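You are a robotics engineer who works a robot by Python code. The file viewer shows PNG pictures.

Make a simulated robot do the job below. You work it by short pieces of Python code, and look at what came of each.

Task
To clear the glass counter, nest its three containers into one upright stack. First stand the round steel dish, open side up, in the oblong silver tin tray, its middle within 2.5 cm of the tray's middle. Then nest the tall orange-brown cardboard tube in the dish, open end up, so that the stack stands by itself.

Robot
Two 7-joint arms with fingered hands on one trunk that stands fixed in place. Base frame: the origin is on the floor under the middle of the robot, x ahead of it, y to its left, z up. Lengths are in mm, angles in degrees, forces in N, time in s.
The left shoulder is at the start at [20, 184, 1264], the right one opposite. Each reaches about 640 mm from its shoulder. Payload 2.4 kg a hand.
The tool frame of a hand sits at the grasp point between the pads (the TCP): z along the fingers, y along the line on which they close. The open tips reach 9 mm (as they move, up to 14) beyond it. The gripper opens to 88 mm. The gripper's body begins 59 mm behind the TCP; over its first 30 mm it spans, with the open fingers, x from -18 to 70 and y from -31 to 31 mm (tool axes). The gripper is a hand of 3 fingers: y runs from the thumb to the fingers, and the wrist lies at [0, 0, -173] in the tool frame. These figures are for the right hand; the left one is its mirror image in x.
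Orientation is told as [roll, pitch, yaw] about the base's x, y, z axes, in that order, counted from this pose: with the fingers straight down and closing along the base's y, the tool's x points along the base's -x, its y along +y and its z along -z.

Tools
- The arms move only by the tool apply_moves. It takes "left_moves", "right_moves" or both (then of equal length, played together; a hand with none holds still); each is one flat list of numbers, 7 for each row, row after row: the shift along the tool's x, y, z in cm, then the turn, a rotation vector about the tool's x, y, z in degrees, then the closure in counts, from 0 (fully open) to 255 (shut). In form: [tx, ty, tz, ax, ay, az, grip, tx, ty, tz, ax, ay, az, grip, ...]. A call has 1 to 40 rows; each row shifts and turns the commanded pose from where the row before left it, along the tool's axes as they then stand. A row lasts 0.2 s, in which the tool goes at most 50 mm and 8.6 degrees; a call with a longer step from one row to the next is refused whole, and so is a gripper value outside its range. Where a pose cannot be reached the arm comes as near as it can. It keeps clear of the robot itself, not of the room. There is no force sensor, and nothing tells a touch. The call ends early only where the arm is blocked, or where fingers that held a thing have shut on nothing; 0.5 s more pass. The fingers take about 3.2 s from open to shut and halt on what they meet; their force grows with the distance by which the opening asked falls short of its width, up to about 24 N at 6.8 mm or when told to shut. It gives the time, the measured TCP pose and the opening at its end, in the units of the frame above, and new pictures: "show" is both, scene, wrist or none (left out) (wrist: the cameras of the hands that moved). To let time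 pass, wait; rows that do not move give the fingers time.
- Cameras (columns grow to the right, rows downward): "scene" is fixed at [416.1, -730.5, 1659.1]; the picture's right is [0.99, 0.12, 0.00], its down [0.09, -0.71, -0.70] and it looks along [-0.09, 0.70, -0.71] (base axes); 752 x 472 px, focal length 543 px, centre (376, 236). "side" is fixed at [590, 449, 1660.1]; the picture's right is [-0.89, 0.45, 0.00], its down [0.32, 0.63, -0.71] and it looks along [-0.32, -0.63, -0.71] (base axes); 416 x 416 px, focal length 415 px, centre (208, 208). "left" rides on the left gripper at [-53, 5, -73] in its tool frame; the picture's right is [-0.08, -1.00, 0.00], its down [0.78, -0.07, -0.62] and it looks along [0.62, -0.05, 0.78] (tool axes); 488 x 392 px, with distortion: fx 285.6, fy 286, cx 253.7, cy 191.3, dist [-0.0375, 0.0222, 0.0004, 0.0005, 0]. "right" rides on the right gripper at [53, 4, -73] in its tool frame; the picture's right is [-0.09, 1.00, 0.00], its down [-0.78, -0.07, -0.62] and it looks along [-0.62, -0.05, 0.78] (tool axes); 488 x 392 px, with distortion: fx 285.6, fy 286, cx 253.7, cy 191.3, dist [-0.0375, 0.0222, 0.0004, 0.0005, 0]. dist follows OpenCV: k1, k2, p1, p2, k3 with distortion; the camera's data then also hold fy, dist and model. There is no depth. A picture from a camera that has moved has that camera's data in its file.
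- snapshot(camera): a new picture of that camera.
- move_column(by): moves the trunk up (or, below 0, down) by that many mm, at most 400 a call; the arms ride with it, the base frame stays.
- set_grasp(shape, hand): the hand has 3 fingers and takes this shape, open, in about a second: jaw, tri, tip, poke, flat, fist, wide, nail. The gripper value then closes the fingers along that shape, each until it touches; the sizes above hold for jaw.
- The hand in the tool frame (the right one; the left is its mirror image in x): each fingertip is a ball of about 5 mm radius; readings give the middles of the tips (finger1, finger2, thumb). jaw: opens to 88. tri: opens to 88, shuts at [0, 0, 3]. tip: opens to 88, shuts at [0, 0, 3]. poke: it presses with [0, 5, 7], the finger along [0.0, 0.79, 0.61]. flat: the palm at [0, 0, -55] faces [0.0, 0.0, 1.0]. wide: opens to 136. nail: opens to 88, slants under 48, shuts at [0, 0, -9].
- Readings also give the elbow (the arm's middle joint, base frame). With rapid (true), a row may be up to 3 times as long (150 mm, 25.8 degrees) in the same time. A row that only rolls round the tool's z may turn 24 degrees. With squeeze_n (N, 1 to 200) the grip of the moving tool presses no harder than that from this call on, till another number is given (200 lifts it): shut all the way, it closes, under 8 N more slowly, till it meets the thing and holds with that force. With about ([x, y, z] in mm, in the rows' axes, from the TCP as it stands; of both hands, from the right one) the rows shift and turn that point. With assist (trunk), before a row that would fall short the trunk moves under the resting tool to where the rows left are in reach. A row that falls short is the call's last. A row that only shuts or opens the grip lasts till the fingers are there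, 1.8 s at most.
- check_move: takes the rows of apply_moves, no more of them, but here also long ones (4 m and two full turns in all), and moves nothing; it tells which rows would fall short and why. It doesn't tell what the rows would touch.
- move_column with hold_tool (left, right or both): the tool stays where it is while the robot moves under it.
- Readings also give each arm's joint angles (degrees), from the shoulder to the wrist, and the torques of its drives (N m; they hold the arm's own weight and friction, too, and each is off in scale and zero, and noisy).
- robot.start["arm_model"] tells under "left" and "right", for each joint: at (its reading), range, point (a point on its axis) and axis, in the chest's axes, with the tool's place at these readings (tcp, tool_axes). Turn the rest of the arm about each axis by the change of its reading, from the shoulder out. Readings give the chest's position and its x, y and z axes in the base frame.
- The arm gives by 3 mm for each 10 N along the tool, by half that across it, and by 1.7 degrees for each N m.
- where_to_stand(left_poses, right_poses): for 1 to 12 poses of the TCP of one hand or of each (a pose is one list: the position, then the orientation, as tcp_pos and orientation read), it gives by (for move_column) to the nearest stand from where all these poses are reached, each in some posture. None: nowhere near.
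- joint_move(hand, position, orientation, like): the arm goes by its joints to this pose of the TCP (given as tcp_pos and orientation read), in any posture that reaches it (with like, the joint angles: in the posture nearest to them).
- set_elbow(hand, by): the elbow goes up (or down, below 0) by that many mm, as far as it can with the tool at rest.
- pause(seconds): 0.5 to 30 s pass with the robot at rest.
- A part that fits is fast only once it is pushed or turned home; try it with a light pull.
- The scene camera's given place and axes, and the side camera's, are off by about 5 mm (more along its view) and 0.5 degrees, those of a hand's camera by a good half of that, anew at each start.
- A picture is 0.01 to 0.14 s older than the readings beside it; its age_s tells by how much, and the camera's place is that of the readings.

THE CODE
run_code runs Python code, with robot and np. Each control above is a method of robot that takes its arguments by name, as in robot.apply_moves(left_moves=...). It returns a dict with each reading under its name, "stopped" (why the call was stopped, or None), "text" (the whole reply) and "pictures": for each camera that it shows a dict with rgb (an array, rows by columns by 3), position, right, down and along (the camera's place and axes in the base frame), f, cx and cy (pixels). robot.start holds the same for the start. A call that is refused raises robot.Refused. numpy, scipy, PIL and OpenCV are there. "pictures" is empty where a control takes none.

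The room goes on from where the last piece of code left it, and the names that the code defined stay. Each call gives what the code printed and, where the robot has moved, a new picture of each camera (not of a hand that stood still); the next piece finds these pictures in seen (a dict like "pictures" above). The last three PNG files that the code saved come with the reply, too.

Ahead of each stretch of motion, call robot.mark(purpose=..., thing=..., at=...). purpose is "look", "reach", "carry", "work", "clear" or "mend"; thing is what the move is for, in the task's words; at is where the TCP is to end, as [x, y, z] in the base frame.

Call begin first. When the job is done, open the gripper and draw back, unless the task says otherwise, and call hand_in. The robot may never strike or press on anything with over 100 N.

Request:
begin()

```text
The code runs in /workdir/runs/start0.
time_s: 0.0
left_tcp_pos: [322.2, 45.6, 1253.5]
left_orientation: [0.1, -0.2, 0.2]
left_grip_width: 87.9
left_shape: jaw
left_fingertips: [[-8.5, 49.1, 3.1], [7.7, 48.7, 3.5], [0.8, -50.0, 3.0]]
left_joint angles: [132.5, 17.3, 69.8, 87.1, 130.3, 88.1, -28.2]
left_joint torques: [6.45, 1.24, 2.18, -1.89, -0.08, 0.02, -0.02]
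left_elbow: [200.2, 233.7, 1418.9]
right_tcp_pos: [281.7, -286.4, 1293.5]
right_orientation: [0.1, 0.0, 0.0]
right_grip_width: 87.9
right_shape: jaw
right_fingertips: [[8.0, 49.7, 4.0], [-8.4, 48.4, 3.7], [0.1, -50.1, 3.4]]
right_joint angles: [169.6, -3.2, -27.7, 96.3, 7.9, -76.0, -118.8]
right_joint torques: [3.33, -1.27, -0.54, -1.48, -0.02, 0.02, -0.05]
right_elbow: [87.6, -183.8, 1494.7]
trunk travel left (down, up): [-477.0, 353.0]
chest position: [0.8, -0.5, 1262.3]
chest axes: [[1.0, 0.0, -0.0002], [0.0, 1.0, 0.0], [0.0002, 0.0, 1.0]]
at 0 s; pictures: scene, right, left, side
```

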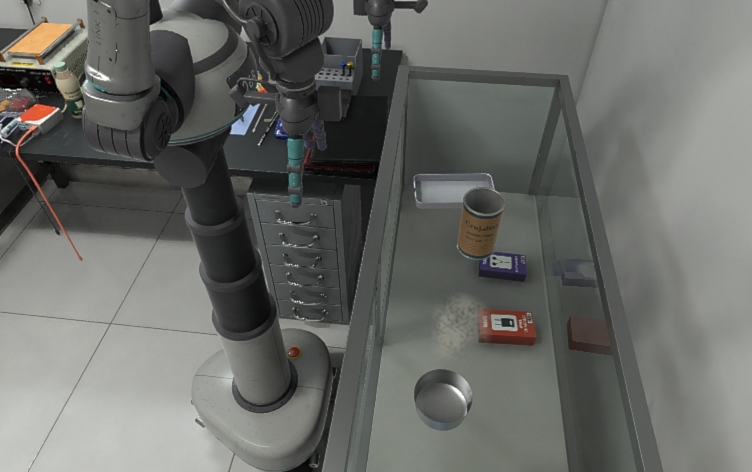

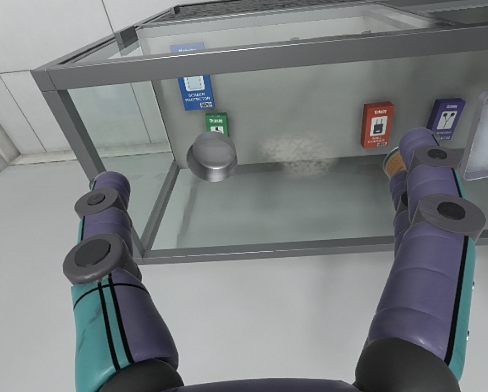

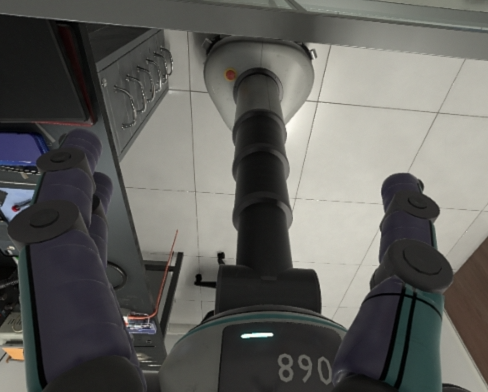

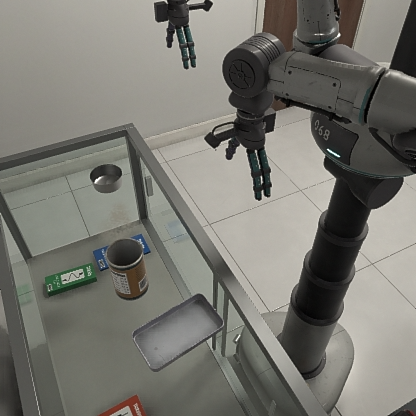

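```python
from PIL import Image
import cv2, json
S=robot.start
print(S.keys())
for k,v in S['pictures'].items():
    print(k,{a:(b if a!='rgb' else b.shape) for a,b in v.items()})
print(S['arm_model'])
def crop(pic,box,s,name):
    im=Image.fromarray(pic['rgb']).crop(box)
    im=im.resize((im.width*s,im.height*s),Image.BICUBIC); im.save(name)
P0=S['pictures']
crop(P0['scene'],(400,160,520,280),8,'a.png')
crop(P0['scene'],(400,350,490,440),10,'b.png')
crop(P0['side'],(80,150,240,380),5,'c.png')
```

```text
dict_keys(['stopped', 'text', 'time_s', 'left_tcp_pos', 'left_orientation', 'left_grip_width', 'left_shape', 'left_fingertips', 'left_joint angles', 'left_joint torques', 'left_elbow', 'right_tcp_pos', 'right_orientation', 'right_grip_width', 'right_shape', 'right_fingertips', 'right_joint angles', 'right_joint torques', 'right_elbow', 'trunk travel left (down, up)', 'chest position', 'chest axes', 'pictures', 'arm_model'])
scene {'position': array([ 416.1, -730.5, 1659.1]), 'right': array([0.9925, 0.1222, 0.    ]), 'down': array([ 0.0871, -0.7069, -0.7019]), 'along': array([-0.0858,  0.6967, -0.7123]), 'f': 543.4, 'cx': 376.0, 'cy': 236.0, 'age_s': 0.068, 'rgb': (472, 752, 3)}
right {'position': array([ 228.2, -281.9, 1367.7]), 'right': array([ 8.610e-02,  9.962e-01, -5.000e-04]), 'down': array([ 0.7808, -0.0671,  0.6212]), 'along': array([ 0.6189, -0.0539, -0.7836]), 'f': 285.6, 'cx': 253.7, 'cy': 191.3, 'fy': 286.0, 'dist': array([-0.0375,  0.0222,  0.0004,  0.0005,  0.    ]), 'model': 'radial', 'age_s': 0.048, 'rgb': (392, 488, 3)}
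left {'position': array([ 375.3,   52.2, 1325.8]), 'right': array([ 8.550e-02, -9.963e-01, -3.000e-04]), 'down': array([-0.7803, -0.0672,  0.6218]), 'along': array([-0.6196, -0.0529, -0.7832]), 'f': 285.6, 'cx': 253.7, 'cy': 191.3, 'fy': 286.0, 'dist': array([-0.0375,  0.0222,  0.0004,  0.0005,  0.    ]), 'model': 'radial', 'age_s': 0.017, 'rgb': (392, 488, 3)}
side {'position': array([ 590. ,  449. , 1660.1]), 'right': array([-0.892 ,  0.4521,  0.    ]), 'down': array([ 0.3205,  0.6324, -0.7052]), 'along': array([-0.3188, -0.629 , -0.709 ]), 'f': 414.7, 'cx': 208.0, 'cy': 208.0, 'age_s': 0.099, 'rgb': (416, 416, 3)}
{'left': {'at': [132.5, 17.32, 69.84, 87.12, 130.3, 88.08, -28.22], 'range': [[-66.0, 170.0], [-23.0, 147.0], [-147.0, 147.0], [2.0, 144.0], [-164.0, 164.0], [-115.0, 115.0], [-172.0, 172.0]], 'point': [[19.7, 123.2, 0.2], [19.7, 184.4, 0.2], [70.2, 205.7, 46.5], [199.5, 232.1, 152.8], [250.8, 178.9, 167.5], [321.9, 46.7, 162.6], [322.0, 46.7, 107.6]], 'axis': [[0.0, -1.0, 0.0], [-0.6758, 0.0, 0.7371], [-0.7037, -0.2977, -0.6452], [0.5588, 0.3291, -0.7613], [-0.4737, 0.8801, 0.0328], [0.8806, 0.4739, 0.0015], [-0.0017, 0.0, 1.0]], 'slides': [False, False, False, False, False, False, False], 'tcp': [322.2, 46.7, -10.5], 'tool_axes': [[-1.0, -0.0011, -0.0017], [-0.0011, 1.0, 0.0], [0.0017, 0.0, -1.0]]}, 'right': {'at': [169.6, -3.18, -27.69, 96.3, 7.86, -76.02, -118.75], 'range': [[-66.0, 170.0], [-23.0, 147.0], [-147.0, 147.0], [2.0, 144.0], [-164.0, 164.0], [-115.0, 115.0], [-172.0, 172.0]], 'point': [[19.7, -123.1, 0.2], [19.7, -184.3, 0.2], [32.6, -180.3, 70.7], [85.7, -183.1, 231.6], [153.0, -216.0, 239.8], [280.7, -286.2, 203.6], [280.8, -286.2, 148.6]], 'axis': [[0.0, -1.0, 0.0], [0.9836, 0.0, -0.1803], [0.1801, 0.0556, 0.9821], [0.4482, 0.8841, -0.1322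], [0.8506, -0.4673, -0.2412], [-0.4816, -0.8764, -0.0005], [0.0006, 0.0003, -1.0]], 'slides': [False, False, False, False, False, False, False], 'tcp': [280.8, -286.2, 30.5], 'tool_axes': [[-1.0, 0.0007, -0.0006], [0.0007, 1.0, 0.0003], [0.0006, 0.0003, -1.0]]}}
at 0 s; pictures: a.png, b.png, c.png
```

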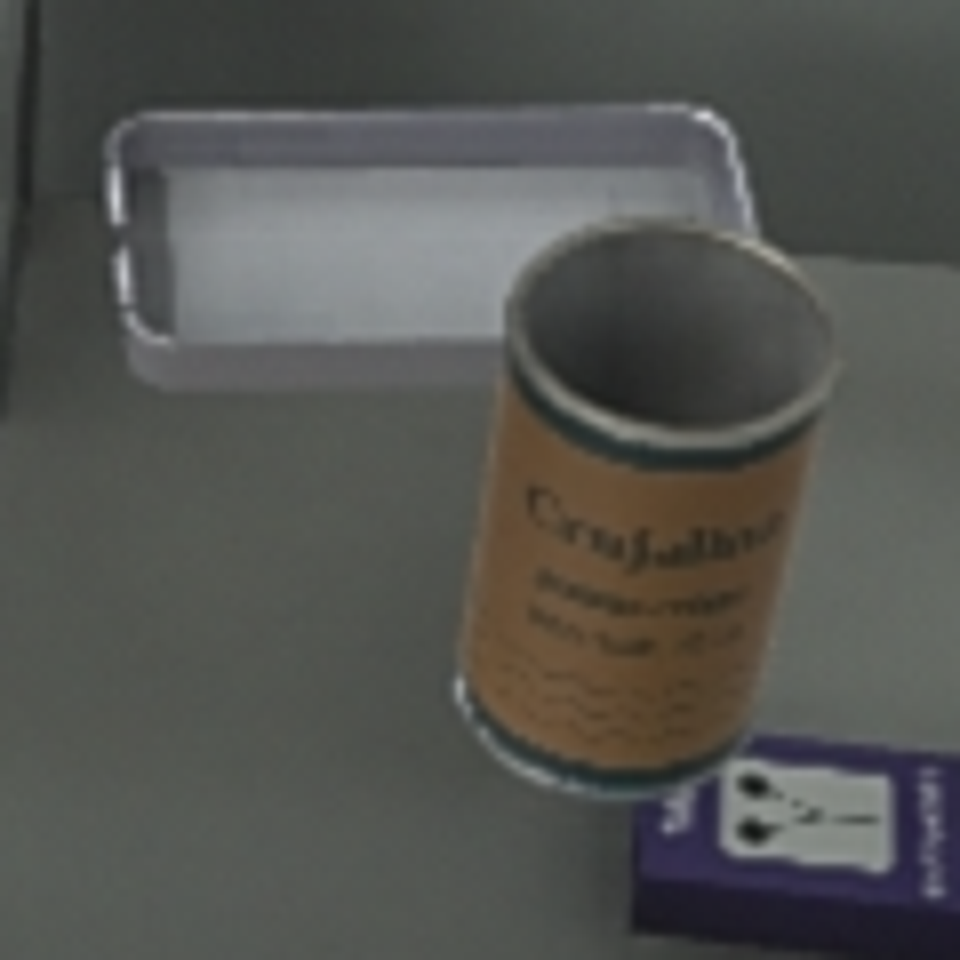

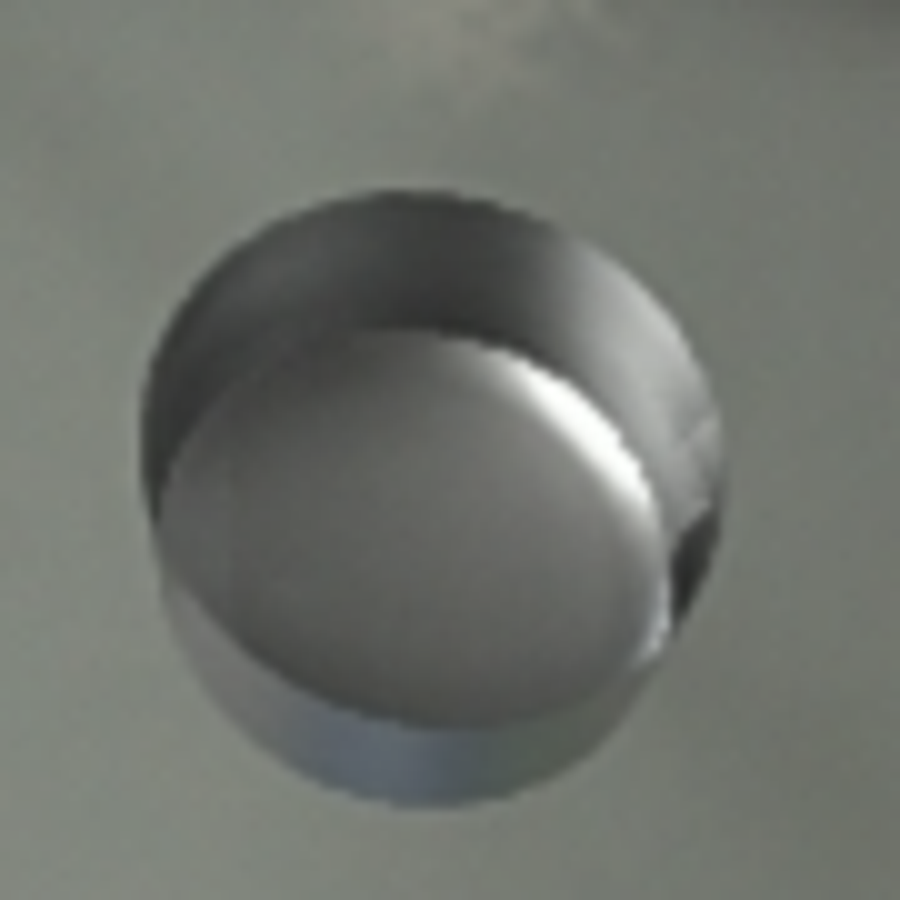

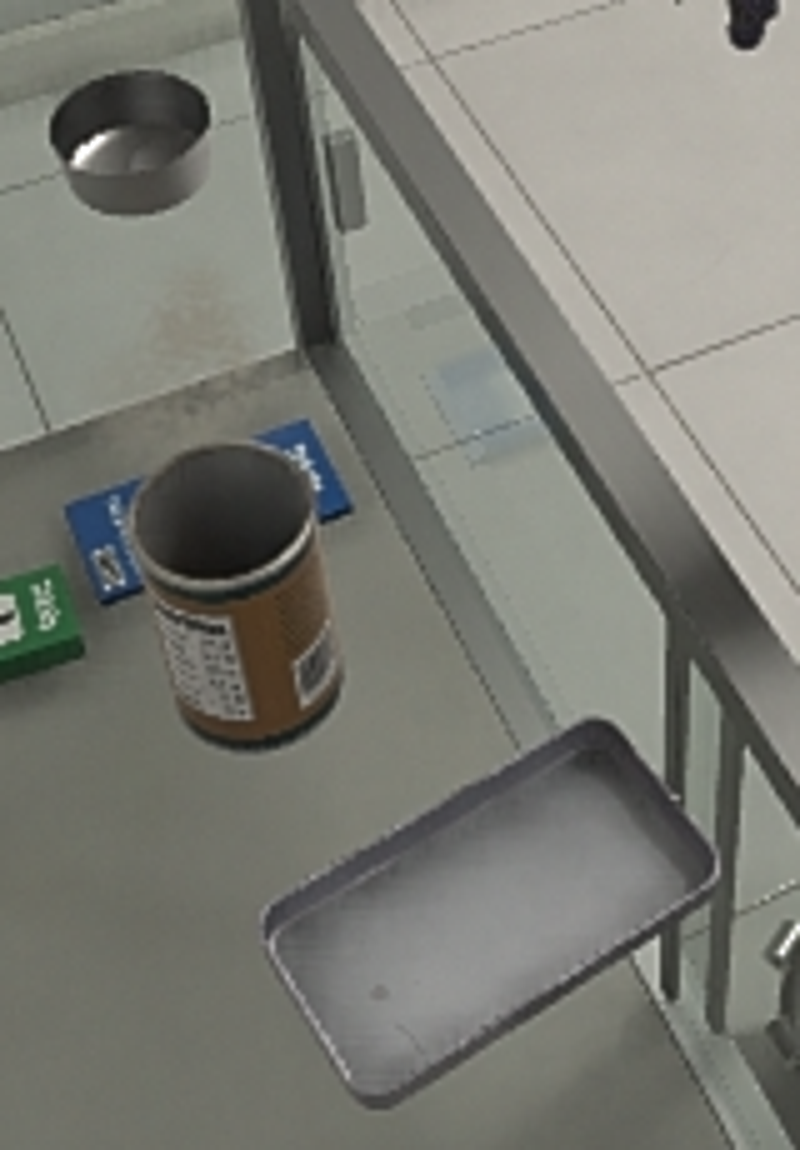

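```python
from scipy.optimize import least_squares
from scipy.spatial.transform import Rotation as Rot
def proj(pic,X):
    X=np.atleast_2d(X)-pic['position']
    c=np.stack([X@pic['right'],X@pic['down'],X@pic['along']],1)
    x=c[:,0]/c[:,2]; y=c[:,1]/c[:,2]
    if 'dist' in pic:
        k1,k2,p1,p2,k3=pic['dist']; r2=x*x+y*y; d=1+k1*r2+k2*r2**2+k3*r2**3
        x,y=x*d+2*p1*x*y+p2*(r2+2*x*x), y*d+p1*(r2+2*y*y)+2*p2*x*y
    return np.stack([pic['cx']+pic['f']*x,pic['cy']+pic.get('fy',pic['f'])*y],1)
def ray(pic,uv):
    uv=np.atleast_2d(np.array(uv,float))
    K=np.array([[pic['f'],0,pic['cx']],[0,pic.get('fy',pic['f']),pic['cy']],[0,0,1]])
    n=cv2.undistortPoints(uv.reshape(-1,1,2),K,np.array(pic.get('dist',np.zeros(5)),float)).reshape(-1,2)
    d=n[:,:1]*pic['right']+n[:,1:]*pic['down']+pic['along']
    return d/np.linalg.norm(d,axis=1,keepdims=True)
def tri(obs):
    A=np.zeros((3,3));b=np.zeros(3)
    for p,uv in obs:
        d=ray(p,uv)[0];M=np.eye(3)-np.outer(d,d);A+=M;b+=M@p['position']
    X=np.linalg.solve(A,b)
    return X,[np.round(proj(p,X)[0]-uv,1) for p,uv in obs]
def onz(pic,uv,z):
    d=ray(pic,uv); t=(z-pic['position'][2])/d[:,2]
    return pic['position']+d*t[:,None]
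sc,sd,rc=P0['scene'],P0['side'],P0['right']
A=lambda x,y:(400+x/8,160+y/8)
B=lambda x,y:(400+x/10,350+y/10)
C=lambda x,y:(80+x/5,150+y/5)
print('dish rim',tri([(sc,B(433,459)),(sd,C(131,122))]))
print('tube top',tri([(sc,A(672,331)),(sd,C(224,516))]))
print('tray',tri([(sc,A(437,225)),(sd,C(490,908))]))
crop(rc,(170,115,260,200),10,'a.png')
crop(sd,(85,155,130,200),20,'b.png')
crop(rc,(360,70,488,200),7,'c.png')
```

```text
dish rim (array([ 461.26952529, -363.8133273 ,  990.50016845]), [array([-0.4, -0.1]), array([-0.2,  0.1])])
tube top (array([ 510.48619206,  -45.89391937, 1062.51974548]), [array([-0.2, -0. ]), array([-0.1,  0. ])])
tray (array([469.95827713,  93.28124033, 969.02647903]), [array([0.3, 0.1]), array([ 0.4, -0.1])])
at 0 s; pictures: a.png, b.png, c.png
```

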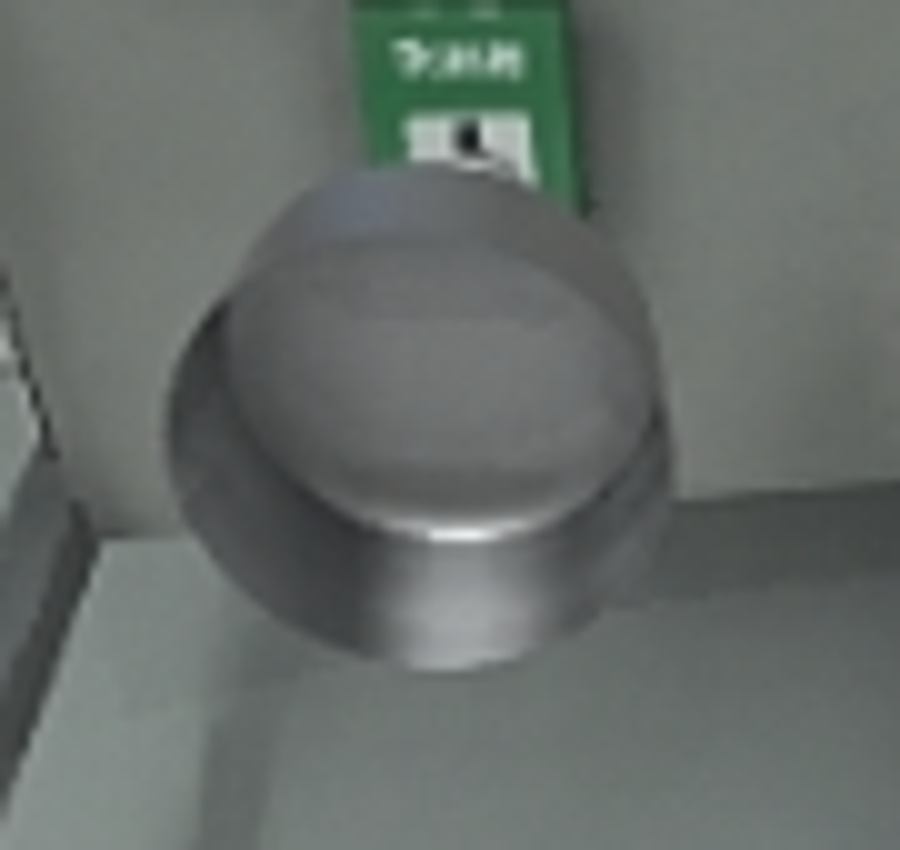

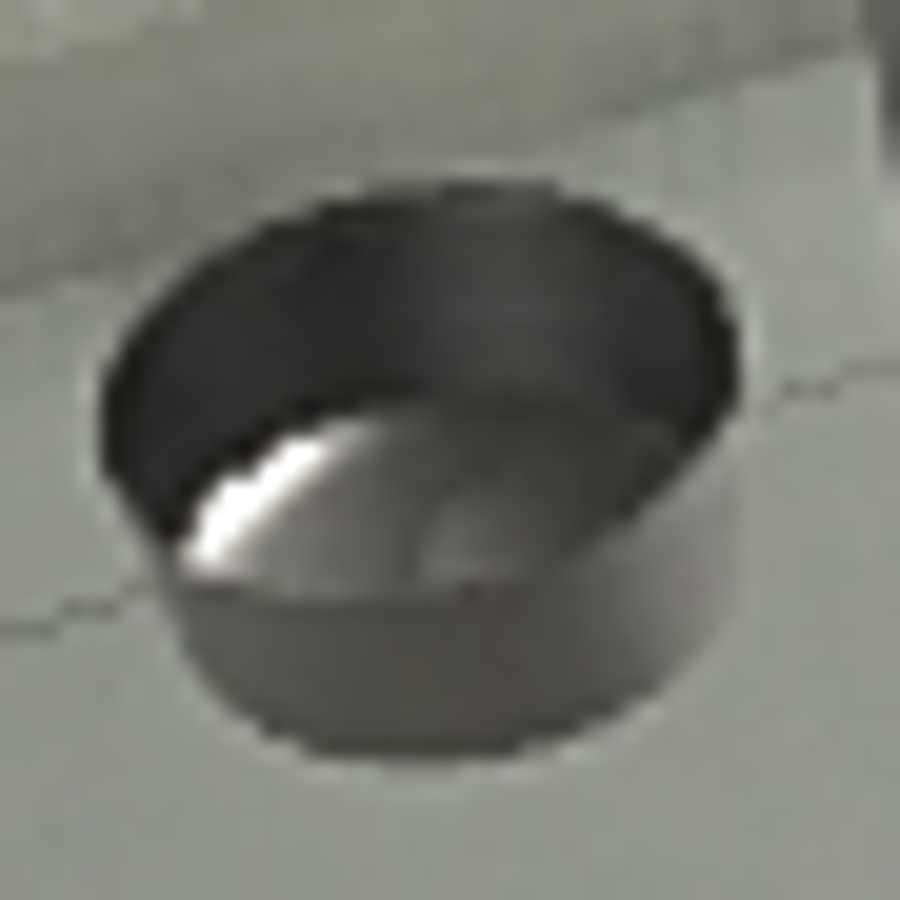

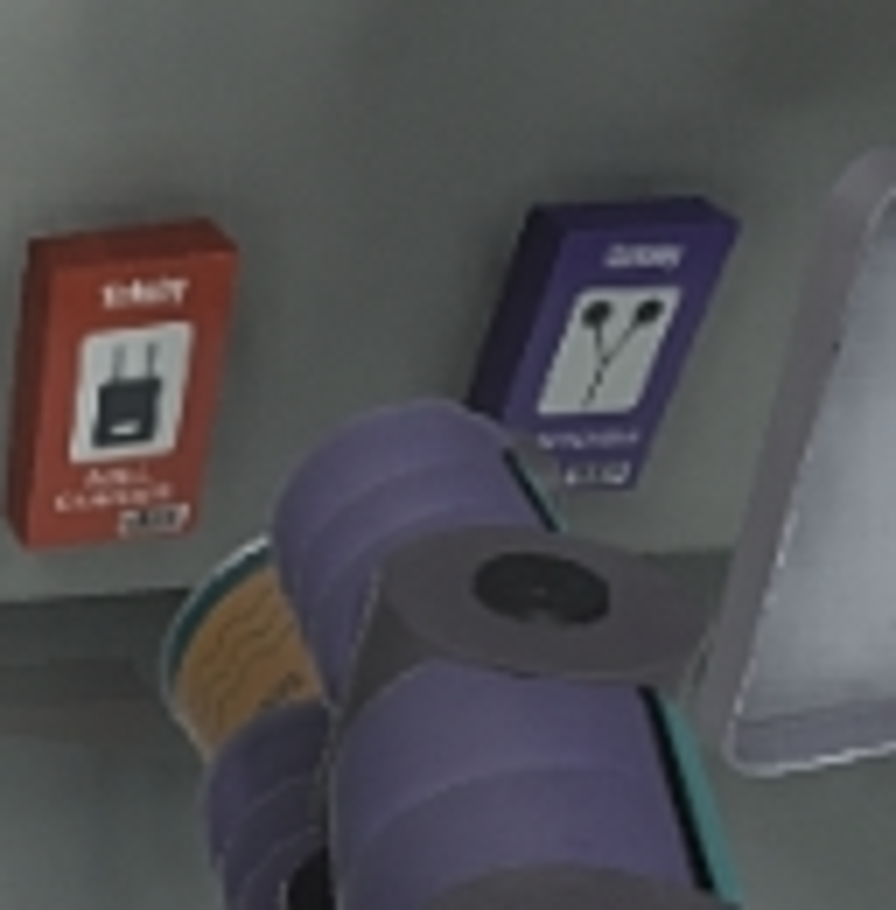

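```python
RA=lambda x,y:(170+x/10,115+y/10)
SB=lambda x,y:(85+x/20,155+y/20)
def circ_res(pic,pts,cx,cy,z,r):
    th=np.linspace(0,2*np.pi,1441)
    pr=proj(pic,np.stack([cx+r*np.cos(th),cy+r*np.sin(th),np.full_like(th,z)],1))
    out=[]
    for p in pts:
        p=np.array(p); i=np.argmin(((pr[:-1]-p)**2).sum(1)); t=pr[i+1]-pr[i]; t/=np.linalg.norm(t)
        d=p-pr[i]; out.append(t[0]*d[1]-t[1]*d[0])
    return out
dish_rim=[(sc,[B(*p) for p in [(141,440),(175,325),(270,228),(410,189),(560,226),(670,320),(724,460),(715,505),(660,650),(560,715),(470,729),(330,700),(220,622),(160,530)] if p!=(715,505)]),
 (sd,[SB(*p) for p in [(100,420),(190,280),(330,205),(480,180),(640,220),(742,350),(690,470),(560,565),(340,605),(140,530)]]),
 (rc,[RA(*p) for p in [(167,440),(200,330),(290,258),(410,235),(540,262),(655,390),(672,470),(620,595),(450,670),(300,635),(200,545)]])]
dish_bot=[(sc,[B(*p) for p in [(200,690),(300,775),(425,808),(550,775),(630,705)]]),
 (sd,[SB(*p) for p in [(200,670),(290,740),(420,765),(580,735),(700,655)]]),
 (rc,[RA(*p) for p in [(290,205),(350,170),(440,163),(540,190),(620,270)]])]
dish_in=[(sc,[B(*p) for p in [(170,480),(260,370),(400,327),(520,355),(620,440),(665,540)]]),
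 (sd,[SB(*p) for p in [(200,510),(290,435),(420,400)]]),
 (rc,[RA(*p) for p in [(228,380),(290,480),(450,542),(590,490),(650,400)]])]
def f(p):
    r=[]
    for pic,pts in dish_rim: r+=circ_res(pic,pts,p[0],p[1],p[2],p[3])
    for pic,pts in dish_bot: r+=circ_res(pic,pts,p[0],p[1],p[4],p[5])
    for pic,pts in dish_in: r+=circ_res(pic,pts,p[0],p[1],p[6],p[7])
    return r
o=least_squares(f,[461,-364,990,40,955,38,957,37],diff_step=1e-4); print(o.x.round(1),np.round(o.fun,1))
tube_top=[(sc,[A(*p) for p in [(505,325),(545,250),(650,215),(760,238),(838,340),(800,412),(690,447),(580,420),(520,370)]]),
 (sd,[C(*p) for p in [(131,520),(160,465),(230,441),(295,465),(317,510),(290,565),(215,592),(155,572)]])]
tube_bot=[(sc,[A(*p) for p in [(455,690),(490,755),(600,799),(690,785),(745,735)]]),
 (sd,[C(*p) for p in [(180,715),(210,745),(255,753),(310,735),(343,690)]])]
def g(p):
    r=[]
    for pic,pts in tube_top: r+=circ_res(pic,pts,p[0],p[1],p[2],p[3])
    for pic,pts in tube_bot: r+=circ_res(pic,pts,p[0],p[1],p[4],p[5])
    return r
o2=least_squares(g,[510,-46,1062,34,955,34],diff_step=1e-4); print(o2.x.round(1),np.round(o2.fun,1))
for z in (965,970,975):
  print(z)
  print(onz(sc,[A(*p) for p in [(150,112),(680,105),(108,160),(125,300),(170,343),(490,340),(735,150),(755,225)]],z).round(0)[:,:2].tolist())
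  print(onz(sd,[C(*p) for p in [(710,895),(400,1100),(620,730),(715,850),(575,722),(275,910),(265,950),(350,1090)]],z).round(0)[:,:2].tolist())
```

```text
[ 460.9 -364.9  992.7   39.1  958.4   34.   963.4   34.8] [-0.7 -0.8  0.   0.9  1.   0.8  0.3 -0.  -0.2 -0.7 -1.1 -1.3 -1.  -0.2
 -0.9 -0.7 -0.5 -0.6  0.3  0.7  1.1  1.2  0.8  1.4  1.4  1.1  0.7  0.7
 -1.  -1.4 -1.4 -0.   0.6  1.1 -0.4 -0.9 -0.8 -0.8  0.2  0.4  0.2  0.3
  0.4  0.4  1.7  1.5  0.4 -0.1 -1.3 -0.3 -0.3  0.6  1.   0.8  0.6 -0.1
 -0.5 -1.2  1.5  0.7 -0.5 -2.  -1.6]
[ 510.3  -46.  1063.4   34.5  955.8   33.4] [-0.4 -0.5  0.5  0.7 -0.3 -0.3  0.5  0.4  0.2 -0.5  0.6  0.4 -0.6 -0.2
  0.5  0.3 -0.6 -0.3  0.2  0.1 -0.2 -0.2  0.4  0.1 -0.2  0.   0.1]
965
[[397.0, 134.0], [530.0, 153.0], [388.0, 113.0], [396.0, 61.0], [407.0, 47.0], [483.0, 57.0], [543.0, 136.0], [547.0, 108.0]]
[[396.0, 123.0], [526.0, 142.0], [394.0, 45.0], [386.0, 108.0], [408.0, 34.0], [540.0, 56.0], [549.0, 70.0], [540.0, 131.0]]
970
[[397.0, 127.0], [529.0, 146.0], [388.0, 107.0], [396.0, 55.0], [407.0, 41.0], [483.0, 52.0], [542.0, 130.0], [546.0, 102.0]]
[[397.0, 125.0], [527.0, 145.0], [395.0, 48.0], [387.0, 110.0], [409.0, 37.0], [541.0, 59.0], [549.0, 72.0], [540.0, 134.0]]
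975
[[397.0, 121.0], [528.0, 140.0], [388.0, 101.0], [396.0, 50.0], [407.0, 36.0], [482.0, 46.0], [541.0, 124.0], [545.0, 96.0]]
[[399.0, 128.0], [527.0, 147.0], [397.0, 51.0], [389.0, 112.0], [411.0, 40.0], [541.0, 62.0], [549.0, 75.0], [541.0, 136.0]]
at 0 s; pictures: none, as the robot has not moved
```

```python
from scipy.spatial.transform import Slerp
R0=np.diag([-1.,1,-1])
def R_from(o): return Rot.from_euler('xyz',o,degrees=True).as_matrix()@R0
def o_from(R): return Rot.from_matrix(R@R0.T).as_euler('xyz',degrees=True)
def Rta(t,az):
    t,az=np.radians([t,az]);a=np.array([np.cos(az),np.sin(az),0]);u=np.array([0,0,1.])
    z=np.sin(t)*a-np.cos(t)*u; x=np.cos(t)*a+np.sin(t)*u
    return np.stack([x,np.cross(z,x),z],1)
def rows_from(p,R,poses):
    out=[]
    for q,Q,g in poses:
        out+=list(R.T@(np.array(q)-p)/10)+list(Rot.from_matrix(R.T@Q).as_rotvec(degrees=True))+[float(g)]
        p,R=np.array(q,float),Q
    return [float(v) for v in out]
pR=np.array(S['right_tcp_pos']);RR=R_from(S['right_orientation'])
pL=np.array(S['left_tcp_pos']);RL=R_from(S['left_orientation'])
print(np.round(Rta(0,180),2),np.round(RR,2))
for t,az in [(40,55),(42,55),(45,60),(40,65)]:
    poses=[([330,-320,1220],Rta(5,120),0),([380,-360,1130],Rta(22,60),0),([410,-378,1045],Rta(t,15),0),([458,-366,984],Rta(t,15),0),
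       ([455,-360,1025],Rta(t,15),0),([400,-150,1025],Rta(t,35),0),([400,-40,1025],Rta(t,45),0),([425,50,1025],Rta(t,az),0),([466,90,1020],Rta(t,az),0),([466,90,985],Rta(t,az),0),
       ([430,40,1080],Rta(t,az),0),([470,-65,1095],Rta(t,25),0),([507,-47,1040],Rta(t,25),0),([507,-47,1100],Rta(t,25),0),([466,90,1100],Rta(t,30),0),([466,90,1042],Rta(t,30),0)]
    r=robot.check_move(right_moves=rows_from(pR,RR,poses)); print(t,az,r['text'])
    print(robot.where_to_stand(right_poses=[list(map(float,list(p)+list(o_from(Q)))) for p,Q,g in poses[3:15]])['text'])
crop(sd,(190,0,416,220),4,'a.png')
```

```text
[[-1.  0. -0.]
 [ 0.  1.  0.]
 [ 0.  0. -1.]] [[-1.  0.  0.]
 [ 0.  1.  0.]
 [ 0.  0. -1.]]
40 55 right hand would fall short: row 15 (row 15: the arm would meet the other arm; short by 37.0 mm and 1.0 degrees; another posture of the arm reaches the last pose; with assist the robot looks for a place from which the rows are in reach)
right fingertips at the last pose, as now bent (base frame): [[498.0, 52.0, 1044.0], [487.0, 46.0, 1034.0], [442.0, 134.0, 1040.0]]
by: None
42 55 right hand would fall short: row 15 (row 15: the arm would meet the other arm; short by 39.0 mm and 1.0 degrees; another posture of the arm reaches the last pose; with assist the robot looks for a place from which the rows are in reach)
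right fingertips at the last pose, as now bent (base frame): [[498.0, 52.0, 1044.0], [487.0, 46.0, 1034.0], [442.0, 134.0, 1040.0]]
by: None
45 60 right hand would fall short: row 15 (row 15: the arm would meet the other arm; short by 36.0 mm and 1.0 degrees; another posture of the arm reaches the last pose; with assist the robot looks for a place from which the rows are in reach)
right fingertips at the last pose, as now bent (base frame): [[498.0, 52.0, 1045.0], [488.0, 46.0, 1034.0], [443.0, 134.0, 1040.0]]
by: None
40 65 right hand would fall short: row 15 (row 15: the arm would meet the other arm; short by 63.0 mm and 3.0 degrees; another posture of the arm reaches the last pose; with assist the robot looks for a place from which the rows are in reach)
right fingertips at the last pose, as now bent (base frame): [[498.0, 52.0, 1044.0], [487.0, 46.0, 1034.0], [442.0, 134.0, 1040.0]]
by: None
at 0 s; pictures: scene, side, a.png
```

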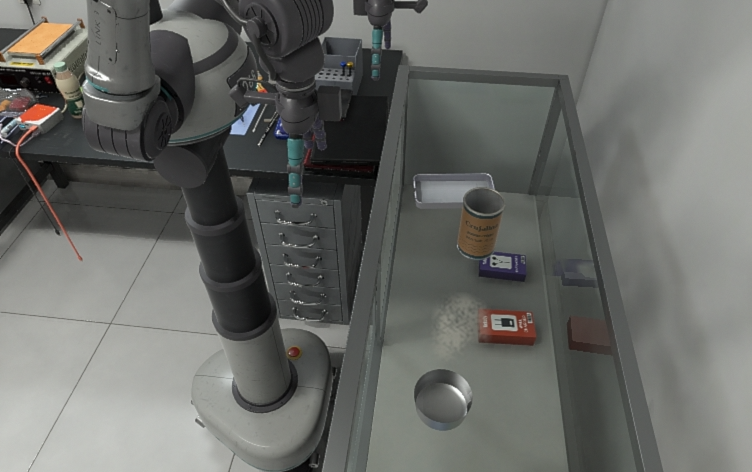

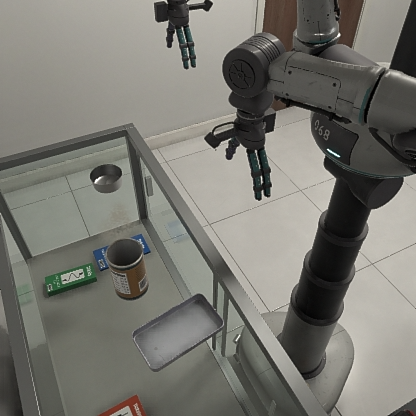

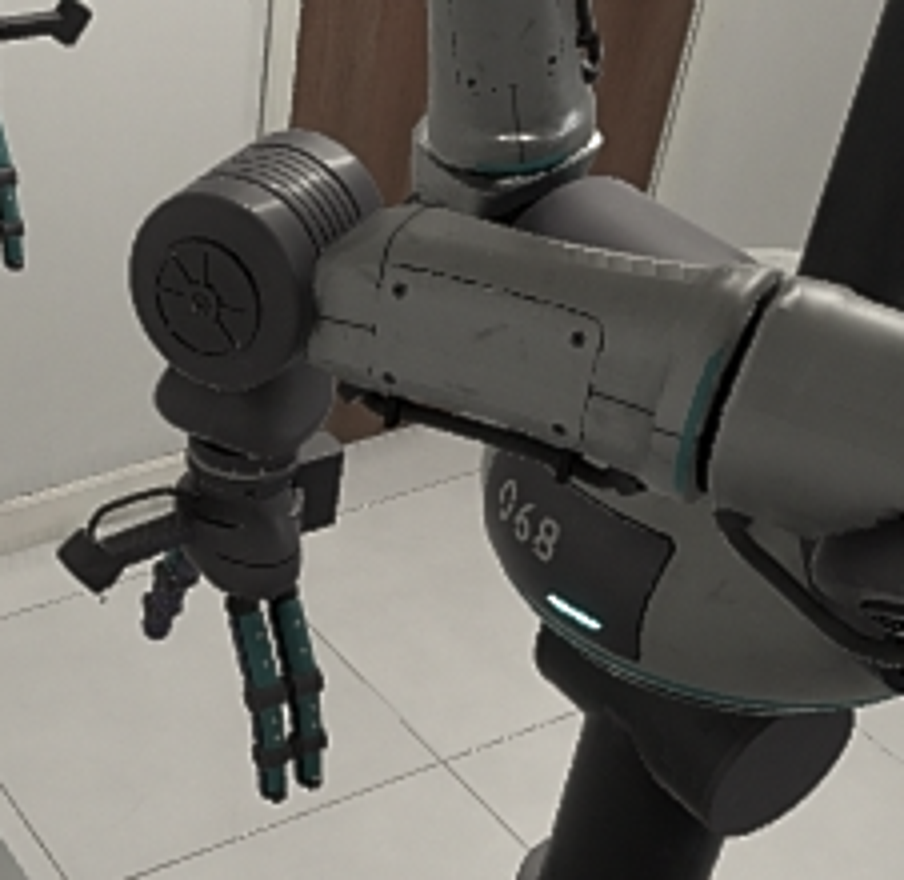

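```python
from scipy.interpolate import PchipInterpolator, CubicSpline
def plan(wps,vmax=35,wmax=7.8,ramp=3,ramp_out=None):
    """wps: rows of [x,y,z,tilt,az,grip]; gives poses on a smooth path"""
    W=np.array(wps,float); ramp_out=ramp_out or ramp
    d=[max(np.linalg.norm(W[i+1,:3]-W[i,:3])/vmax,np.degrees(Rot.from_matrix(Rta(*W[i,3:5]).T@Rta(*W[i+1,3:5])).magnitude())/wmax,1e-3) for i in range(len(W)-1)]
    u=np.r_[0,np.cumsum(d)]; F=PchipInterpolator(u,W)
    uu=np.linspace(0,u[-1],600); V=F(uu); Rs=Rot.from_matrix([Rta(*v[3:5]) for v in V])
    ds=np.maximum(np.linalg.norm(np.diff(V[:,:3],axis=0),axis=1)/vmax,np.degrees((Rs[:-1].inv()*Rs[1:]).magnitude())/wmax)+1e-9
    s=np.r_[0,np.cumsum(ds)]
    n=1
    while True:
        k=np.arange(n); w=np.minimum(1,np.minimum((k+.6)/ramp,(n-k-.4)/ramp_out))
        if w.sum()>=s[-1]: break
        n+=1
    V=F(np.interp(np.cumsum(w)/w.sum()*s[-1],s,uu))
    return [(v[:3],Rta(*v[3:5]),float(np.clip(v[5],0,255))) for v in V]
def brief(r,h):
    for k in ['stopped','time_s']+[h+'_'+n for n in ['tcp_pos','orientation','grip_width','fingertips','joint angles','elbow']]+['chest position']: print(k,r.get(k))
w1=[[*pR,0,180,0],[380,-345,1190,20,85,0],[448,-370,1045,40,20,0]]
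ps1=plan(w1); rows1=rows_from(pR,RR,ps1); print(len(ps1))
print(robot.check_move(right_moves=rows1)['text'])
posesL=[([420,0,1170],Rta(25,-15),0),([490,-37,1110],Rta(40,-25),0),([510,-46,1043],Rta(40,-25),0),([510,-46,1100],Rta(40,-25),0),([468,92,1100],Rta(40,-20),0),([468,92,1045],Rta(40,-20),0),([400,117,1140],Rta(40,-20),0)]
print(robot.check_move(left_moves=rows_from(pL,RL,posesL))['text'])
# finger shape from the hand picture
def tool_pt(pic,p,R,uv,x):
    o=R.T@(pic['position']-p); d=R.T@ray(pic,uv)[0]; return o+d*(x-o[0])/d[0]
for uv,x in [((110,185),0),((97,199),8),((91,256),8),((418,143),8),((437,154),16),((451,211),16)]: print(tool_pt(rc,pR,RR,uv,x).round(1))
```

```text
24
every row is in reach
right fingertips at the last pose, as now bent (base frame): [[472.0, -413.0, 1048.0], [461.0, -418.0, 1037.0], [432.0, -323.0, 1043.0]]
every row is in reach
left fingertips at the last pose, as now bent (base frame): [[379.0, 73.0, 1132.0], [391.0, 69.0, 1142.0], [419.0, 164.0, 1137.0]]
[  0.  -49.    2.2]
[  8.  -42.2 -15.4]
[  8.  -34.6 -35.2]
[ 8.  50.1  1.5]
[ 16.   44.  -17.3]
[ 16.   37.2 -36.3]
at 0 s; pictures: scene, side
```

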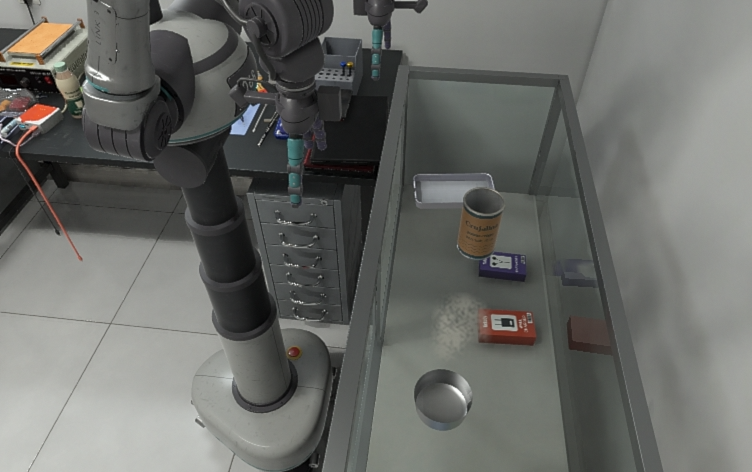

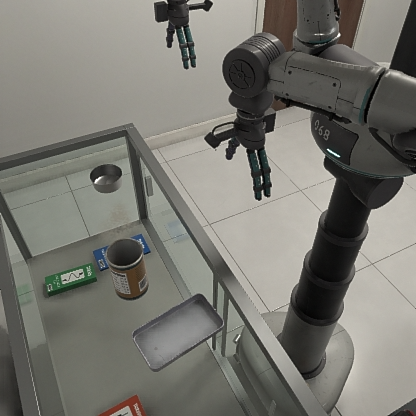

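```python
robot.mark(purpose="reach",thing="round steel dish",at=[461,-365,985])
r1=robot.apply_moves(right_moves=rows1,show="both")
brief(r1,'right')
cR=(ps1[-1][0].copy(),ps1[-1][1].copy()); print(cR[0],o_from(cR[1]))
crop(r1['pictures']['right'],(0,0,488,392),2,'a.png')
```

```text
stopped None
time_s 5.2
right_tcp_pos [447.6, -370.6, 1046.0]
right_orientation [0.2, 40.1, -159.9]
right_grip_width 87.9
right_fingertips [[8.0, 49.7, 4.0], [-8.4, 48.4, 3.7], [0.1, -50.1, 3.4]]
right_joint angles [113.8, 24.3, -24.6, 72.8, 82.3, -42.0, -25.6]
right_elbow [224.7, -292.8, 1327.8]
chest position [0.4, -1.6, 1262.7]
[ 448. -370. 1045.] [   0.   40. -160.]
at 5 s; pictures: scene, right, side, a.png
```

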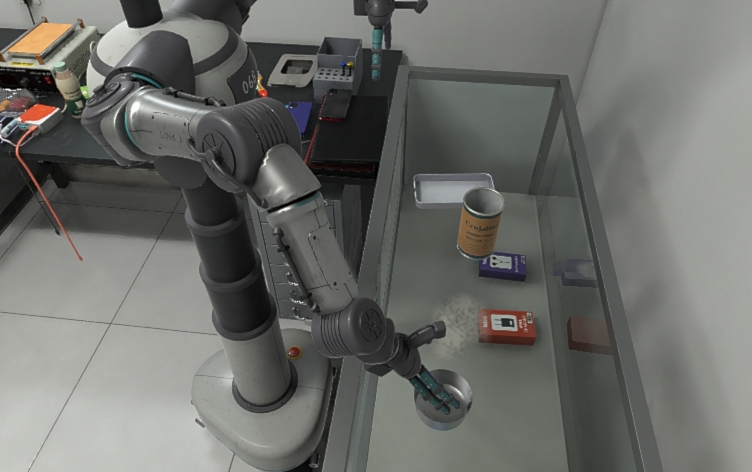

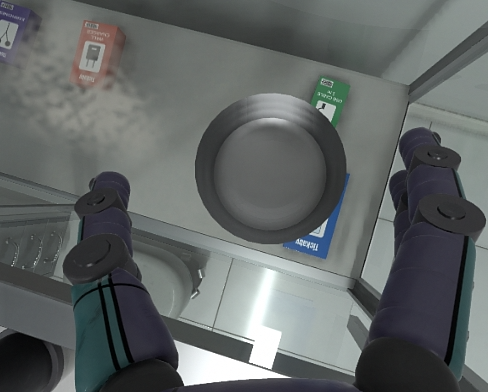

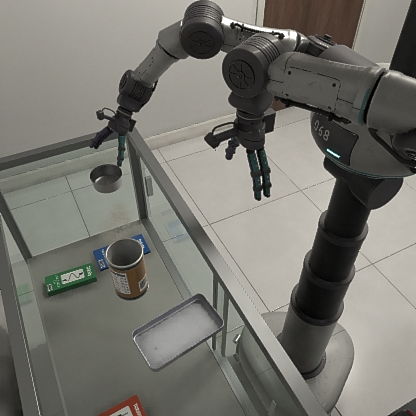

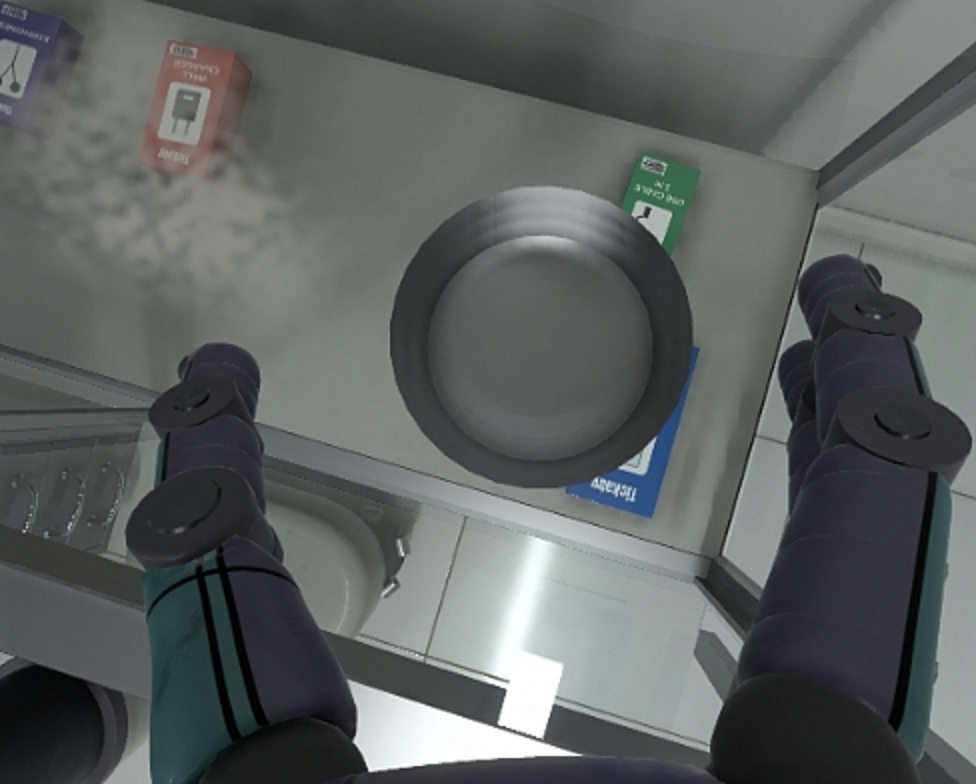

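```python
h1=r1['pictures']['right']
H=lambda x,y:(x/2,y/2)
rim1=[H(*p) for p in [(390,337),(434,230),(541,185),(648,230),(693,336),(648,443),(541,487),(434,443)]]
in1=[H(*p) for p in [(428,348),(541,235),(653,348),(541,461)]]
from scipy.ndimage import map_coordinates, gaussian_filter
def refine(pic,c,z,r,w=3,n=72,th=None):
    th=np.linspace(0,2*np.pi,n,endpoint=False) if th is None else th
    P=lambda rr:proj(pic,np.stack([c[0]+rr*np.cos(th),c[1]+rr*np.sin(th),np.full_like(th,z)],1))
    a=P(r);nn=P(r+1)-a;nn/=np.linalg.norm(nn,axis=1,keepdims=True)
    im=pic['rgb'].astype(float);t=np.linspace(-w,w,int(w*20)+1);out=[];st=[]
    for p,d in zip(a,nn):
        q=p+t[:,None]*d-0.5
        v=np.stack([map_coordinates(im[...,k],[q[:,1],q[:,0]],order=1) for k in range(3)],1)
        gr=np.linalg.norm(gaussian_filter(v,(6,0),order=(1,0),mode='nearest'),axis=1);i=np.argmax(gr);out.append(p+t[i]*d);st.append(gr[i])
    return np.array(out),np.array(st)
def f(p):
    r=[]
    for pic,pts in dish_rim: r+=circ_res(pic,pts,p[0],p[1],p[2],p[3])
    for pic,pts in dish_bot: r+=circ_res(pic,pts,p[0],p[1],p[4],p[5])
    for pic,pts in dish_in: r+=circ_res(pic,pts,p[0],p[1],p[6],p[7])
    r+=circ_res(h1,rim1,p[0],p[1],p[2],p[3]); r+=circ_res(h1,in1,p[0],p[1],p[6],p[7])
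    return r
o=least_squares(f,[461,-364,990,40,955,38,957,37],diff_step=1e-4); print(o.x.round(1),np.round(o.fun[-12:],1))
# with a free picture shift for each far camera
def f2(p):
    r=[]
    for grp,z,rr in ((dish_rim,p[2],p[3]),(dish_bot,p[4],p[5]),(dish_in,p[6],p[7])):
        for i,(pic,pts) in enumerate(grp): r+=[v/0.3 for v in circ_res(pic,np.array(pts)+p[8+2*i:10+2*i]-10,p[0],p[1],z,rr)]
    r+=[v/0.5 for v in circ_res(h1,rim1,p[0],p[1],p[2],p[3])+circ_res(h1,in1,p[0],p[1],p[6],p[7])]
    r+=list((p[8:]-10)/np.array([3,3,2.5,2.5,1.6,1.6]))
    return r
o=least_squares(f2,[461,-364,990,40,955,38,957,37]+[10]*6,diff_step=1e-4); print(o.x[:8].round(1),(o.x[8:]-10).round(1),np.std(o.fun)); print(np.sqrt(np.diag(np.linalg.inv(o.jac.T@o.jac))).round(1))
def tipsW(r,h): return np.array(r[h+'_tcp_pos'])+np.array(r[h+'_fingertips'])@R_from(r[h+'_orientation']).T
from PIL import ImageDraw
def over(pic,box,s,name,pts):
    im=Image.fromarray(pic['rgb']).crop(box); im=im.resize((im.width*s,im.height*s),Image.BICUBIC); d=ImageDraw.Draw(im)
    for u in proj(pic,np.array(pts)):
        x,y=(u-box[:2])*s; d.ellipse([x-2,y-2,x+2,y+2],fill='red')
    im.save(name)
def circ(c,z,r,n=24):
    th=np.linspace(0,2*np.pi,n,endpoint=False); return np.stack([c[0]+r*np.cos(th),c[1]+r*np.sin(th),np.full_like(th,z)],1)
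T=tipsW(r1,'right')
over(r1['pictures']['scene'],(390,340,490,440),9,'a.png',T)
over(r1['pictures']['side'],(70,110,160,200),10,'b.png',T)
over(h1,(0,0,488,392),2,'c.png',T)
```

```text
[ 458.8 -369.3  993.5   38.3  955.3   31.3  963.8   35. ] [-3.7 -4.5 -2.7 -0.2  3.2  3.9  2.2 -0.9 -4.4 -4.   1.8  2.1]
[ 458.2 -371.3  990.4   38.9  957.4   34.3  960.6   34.8] [-2.9  5.6  0.4 -1.9 -2.5 -1.3] 1.0986370877387273
[0.1 0.1 0.5 0.1 1.  0.3 0.9 0.2 0.1 0.2 0.1 0.2 0.1 0.2]
Traceback (most recent call last):
  File "code7", line 45, in <module>
    over(r1['pictures']['side'],(70,110,160,200),10,'b.png',T)
         ~~~~~~~~~~~~~~^^^^^^^^
KeyError: 'side'
at 5 s; pictures: a.png
```

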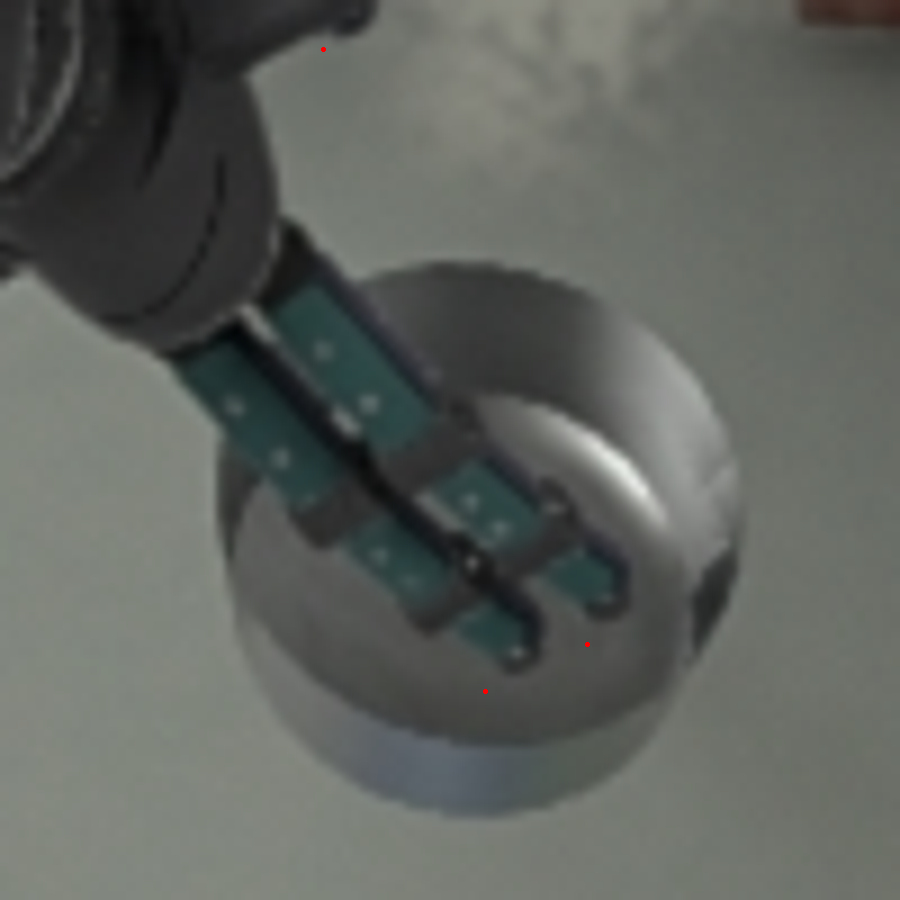

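```python
sd1=seen['side']; sc1=seen['scene']
TL=tipsW(r1,'left'); T0=tipsW(S,'right')
def overim(pic,box,s,pts):
    over(pic,box,s,'/tmp/t.jpg',pts); return Image.open('/tmp/t.jpg').copy()
def grid(ims,name,cols=2):
    w,h=ims[0].size; G=Image.new('RGB',(w*cols,h*((len(ims)+cols-1)//cols)))
    for i,m in enumerate(ims): G.paste(m,((i%cols)*w,(i//cols)*h))
    G.save(name)
grid([overim(sd1,(82,125,132,175),10,T),overim(sd1,(222,152,272,202),10,TL),overim(sd,(155,25,205,75),10,T0),overim(sc,(350,40,400,90),10,TL)],'a.png')
grid([overim(sc,(280,130,360,210),10,T0)],'b.png',1)
over(h1,(0,0,488,392),2,'c.png',T)
```

```text
at 5 s; pictures: a.png, b.png, c.png
```

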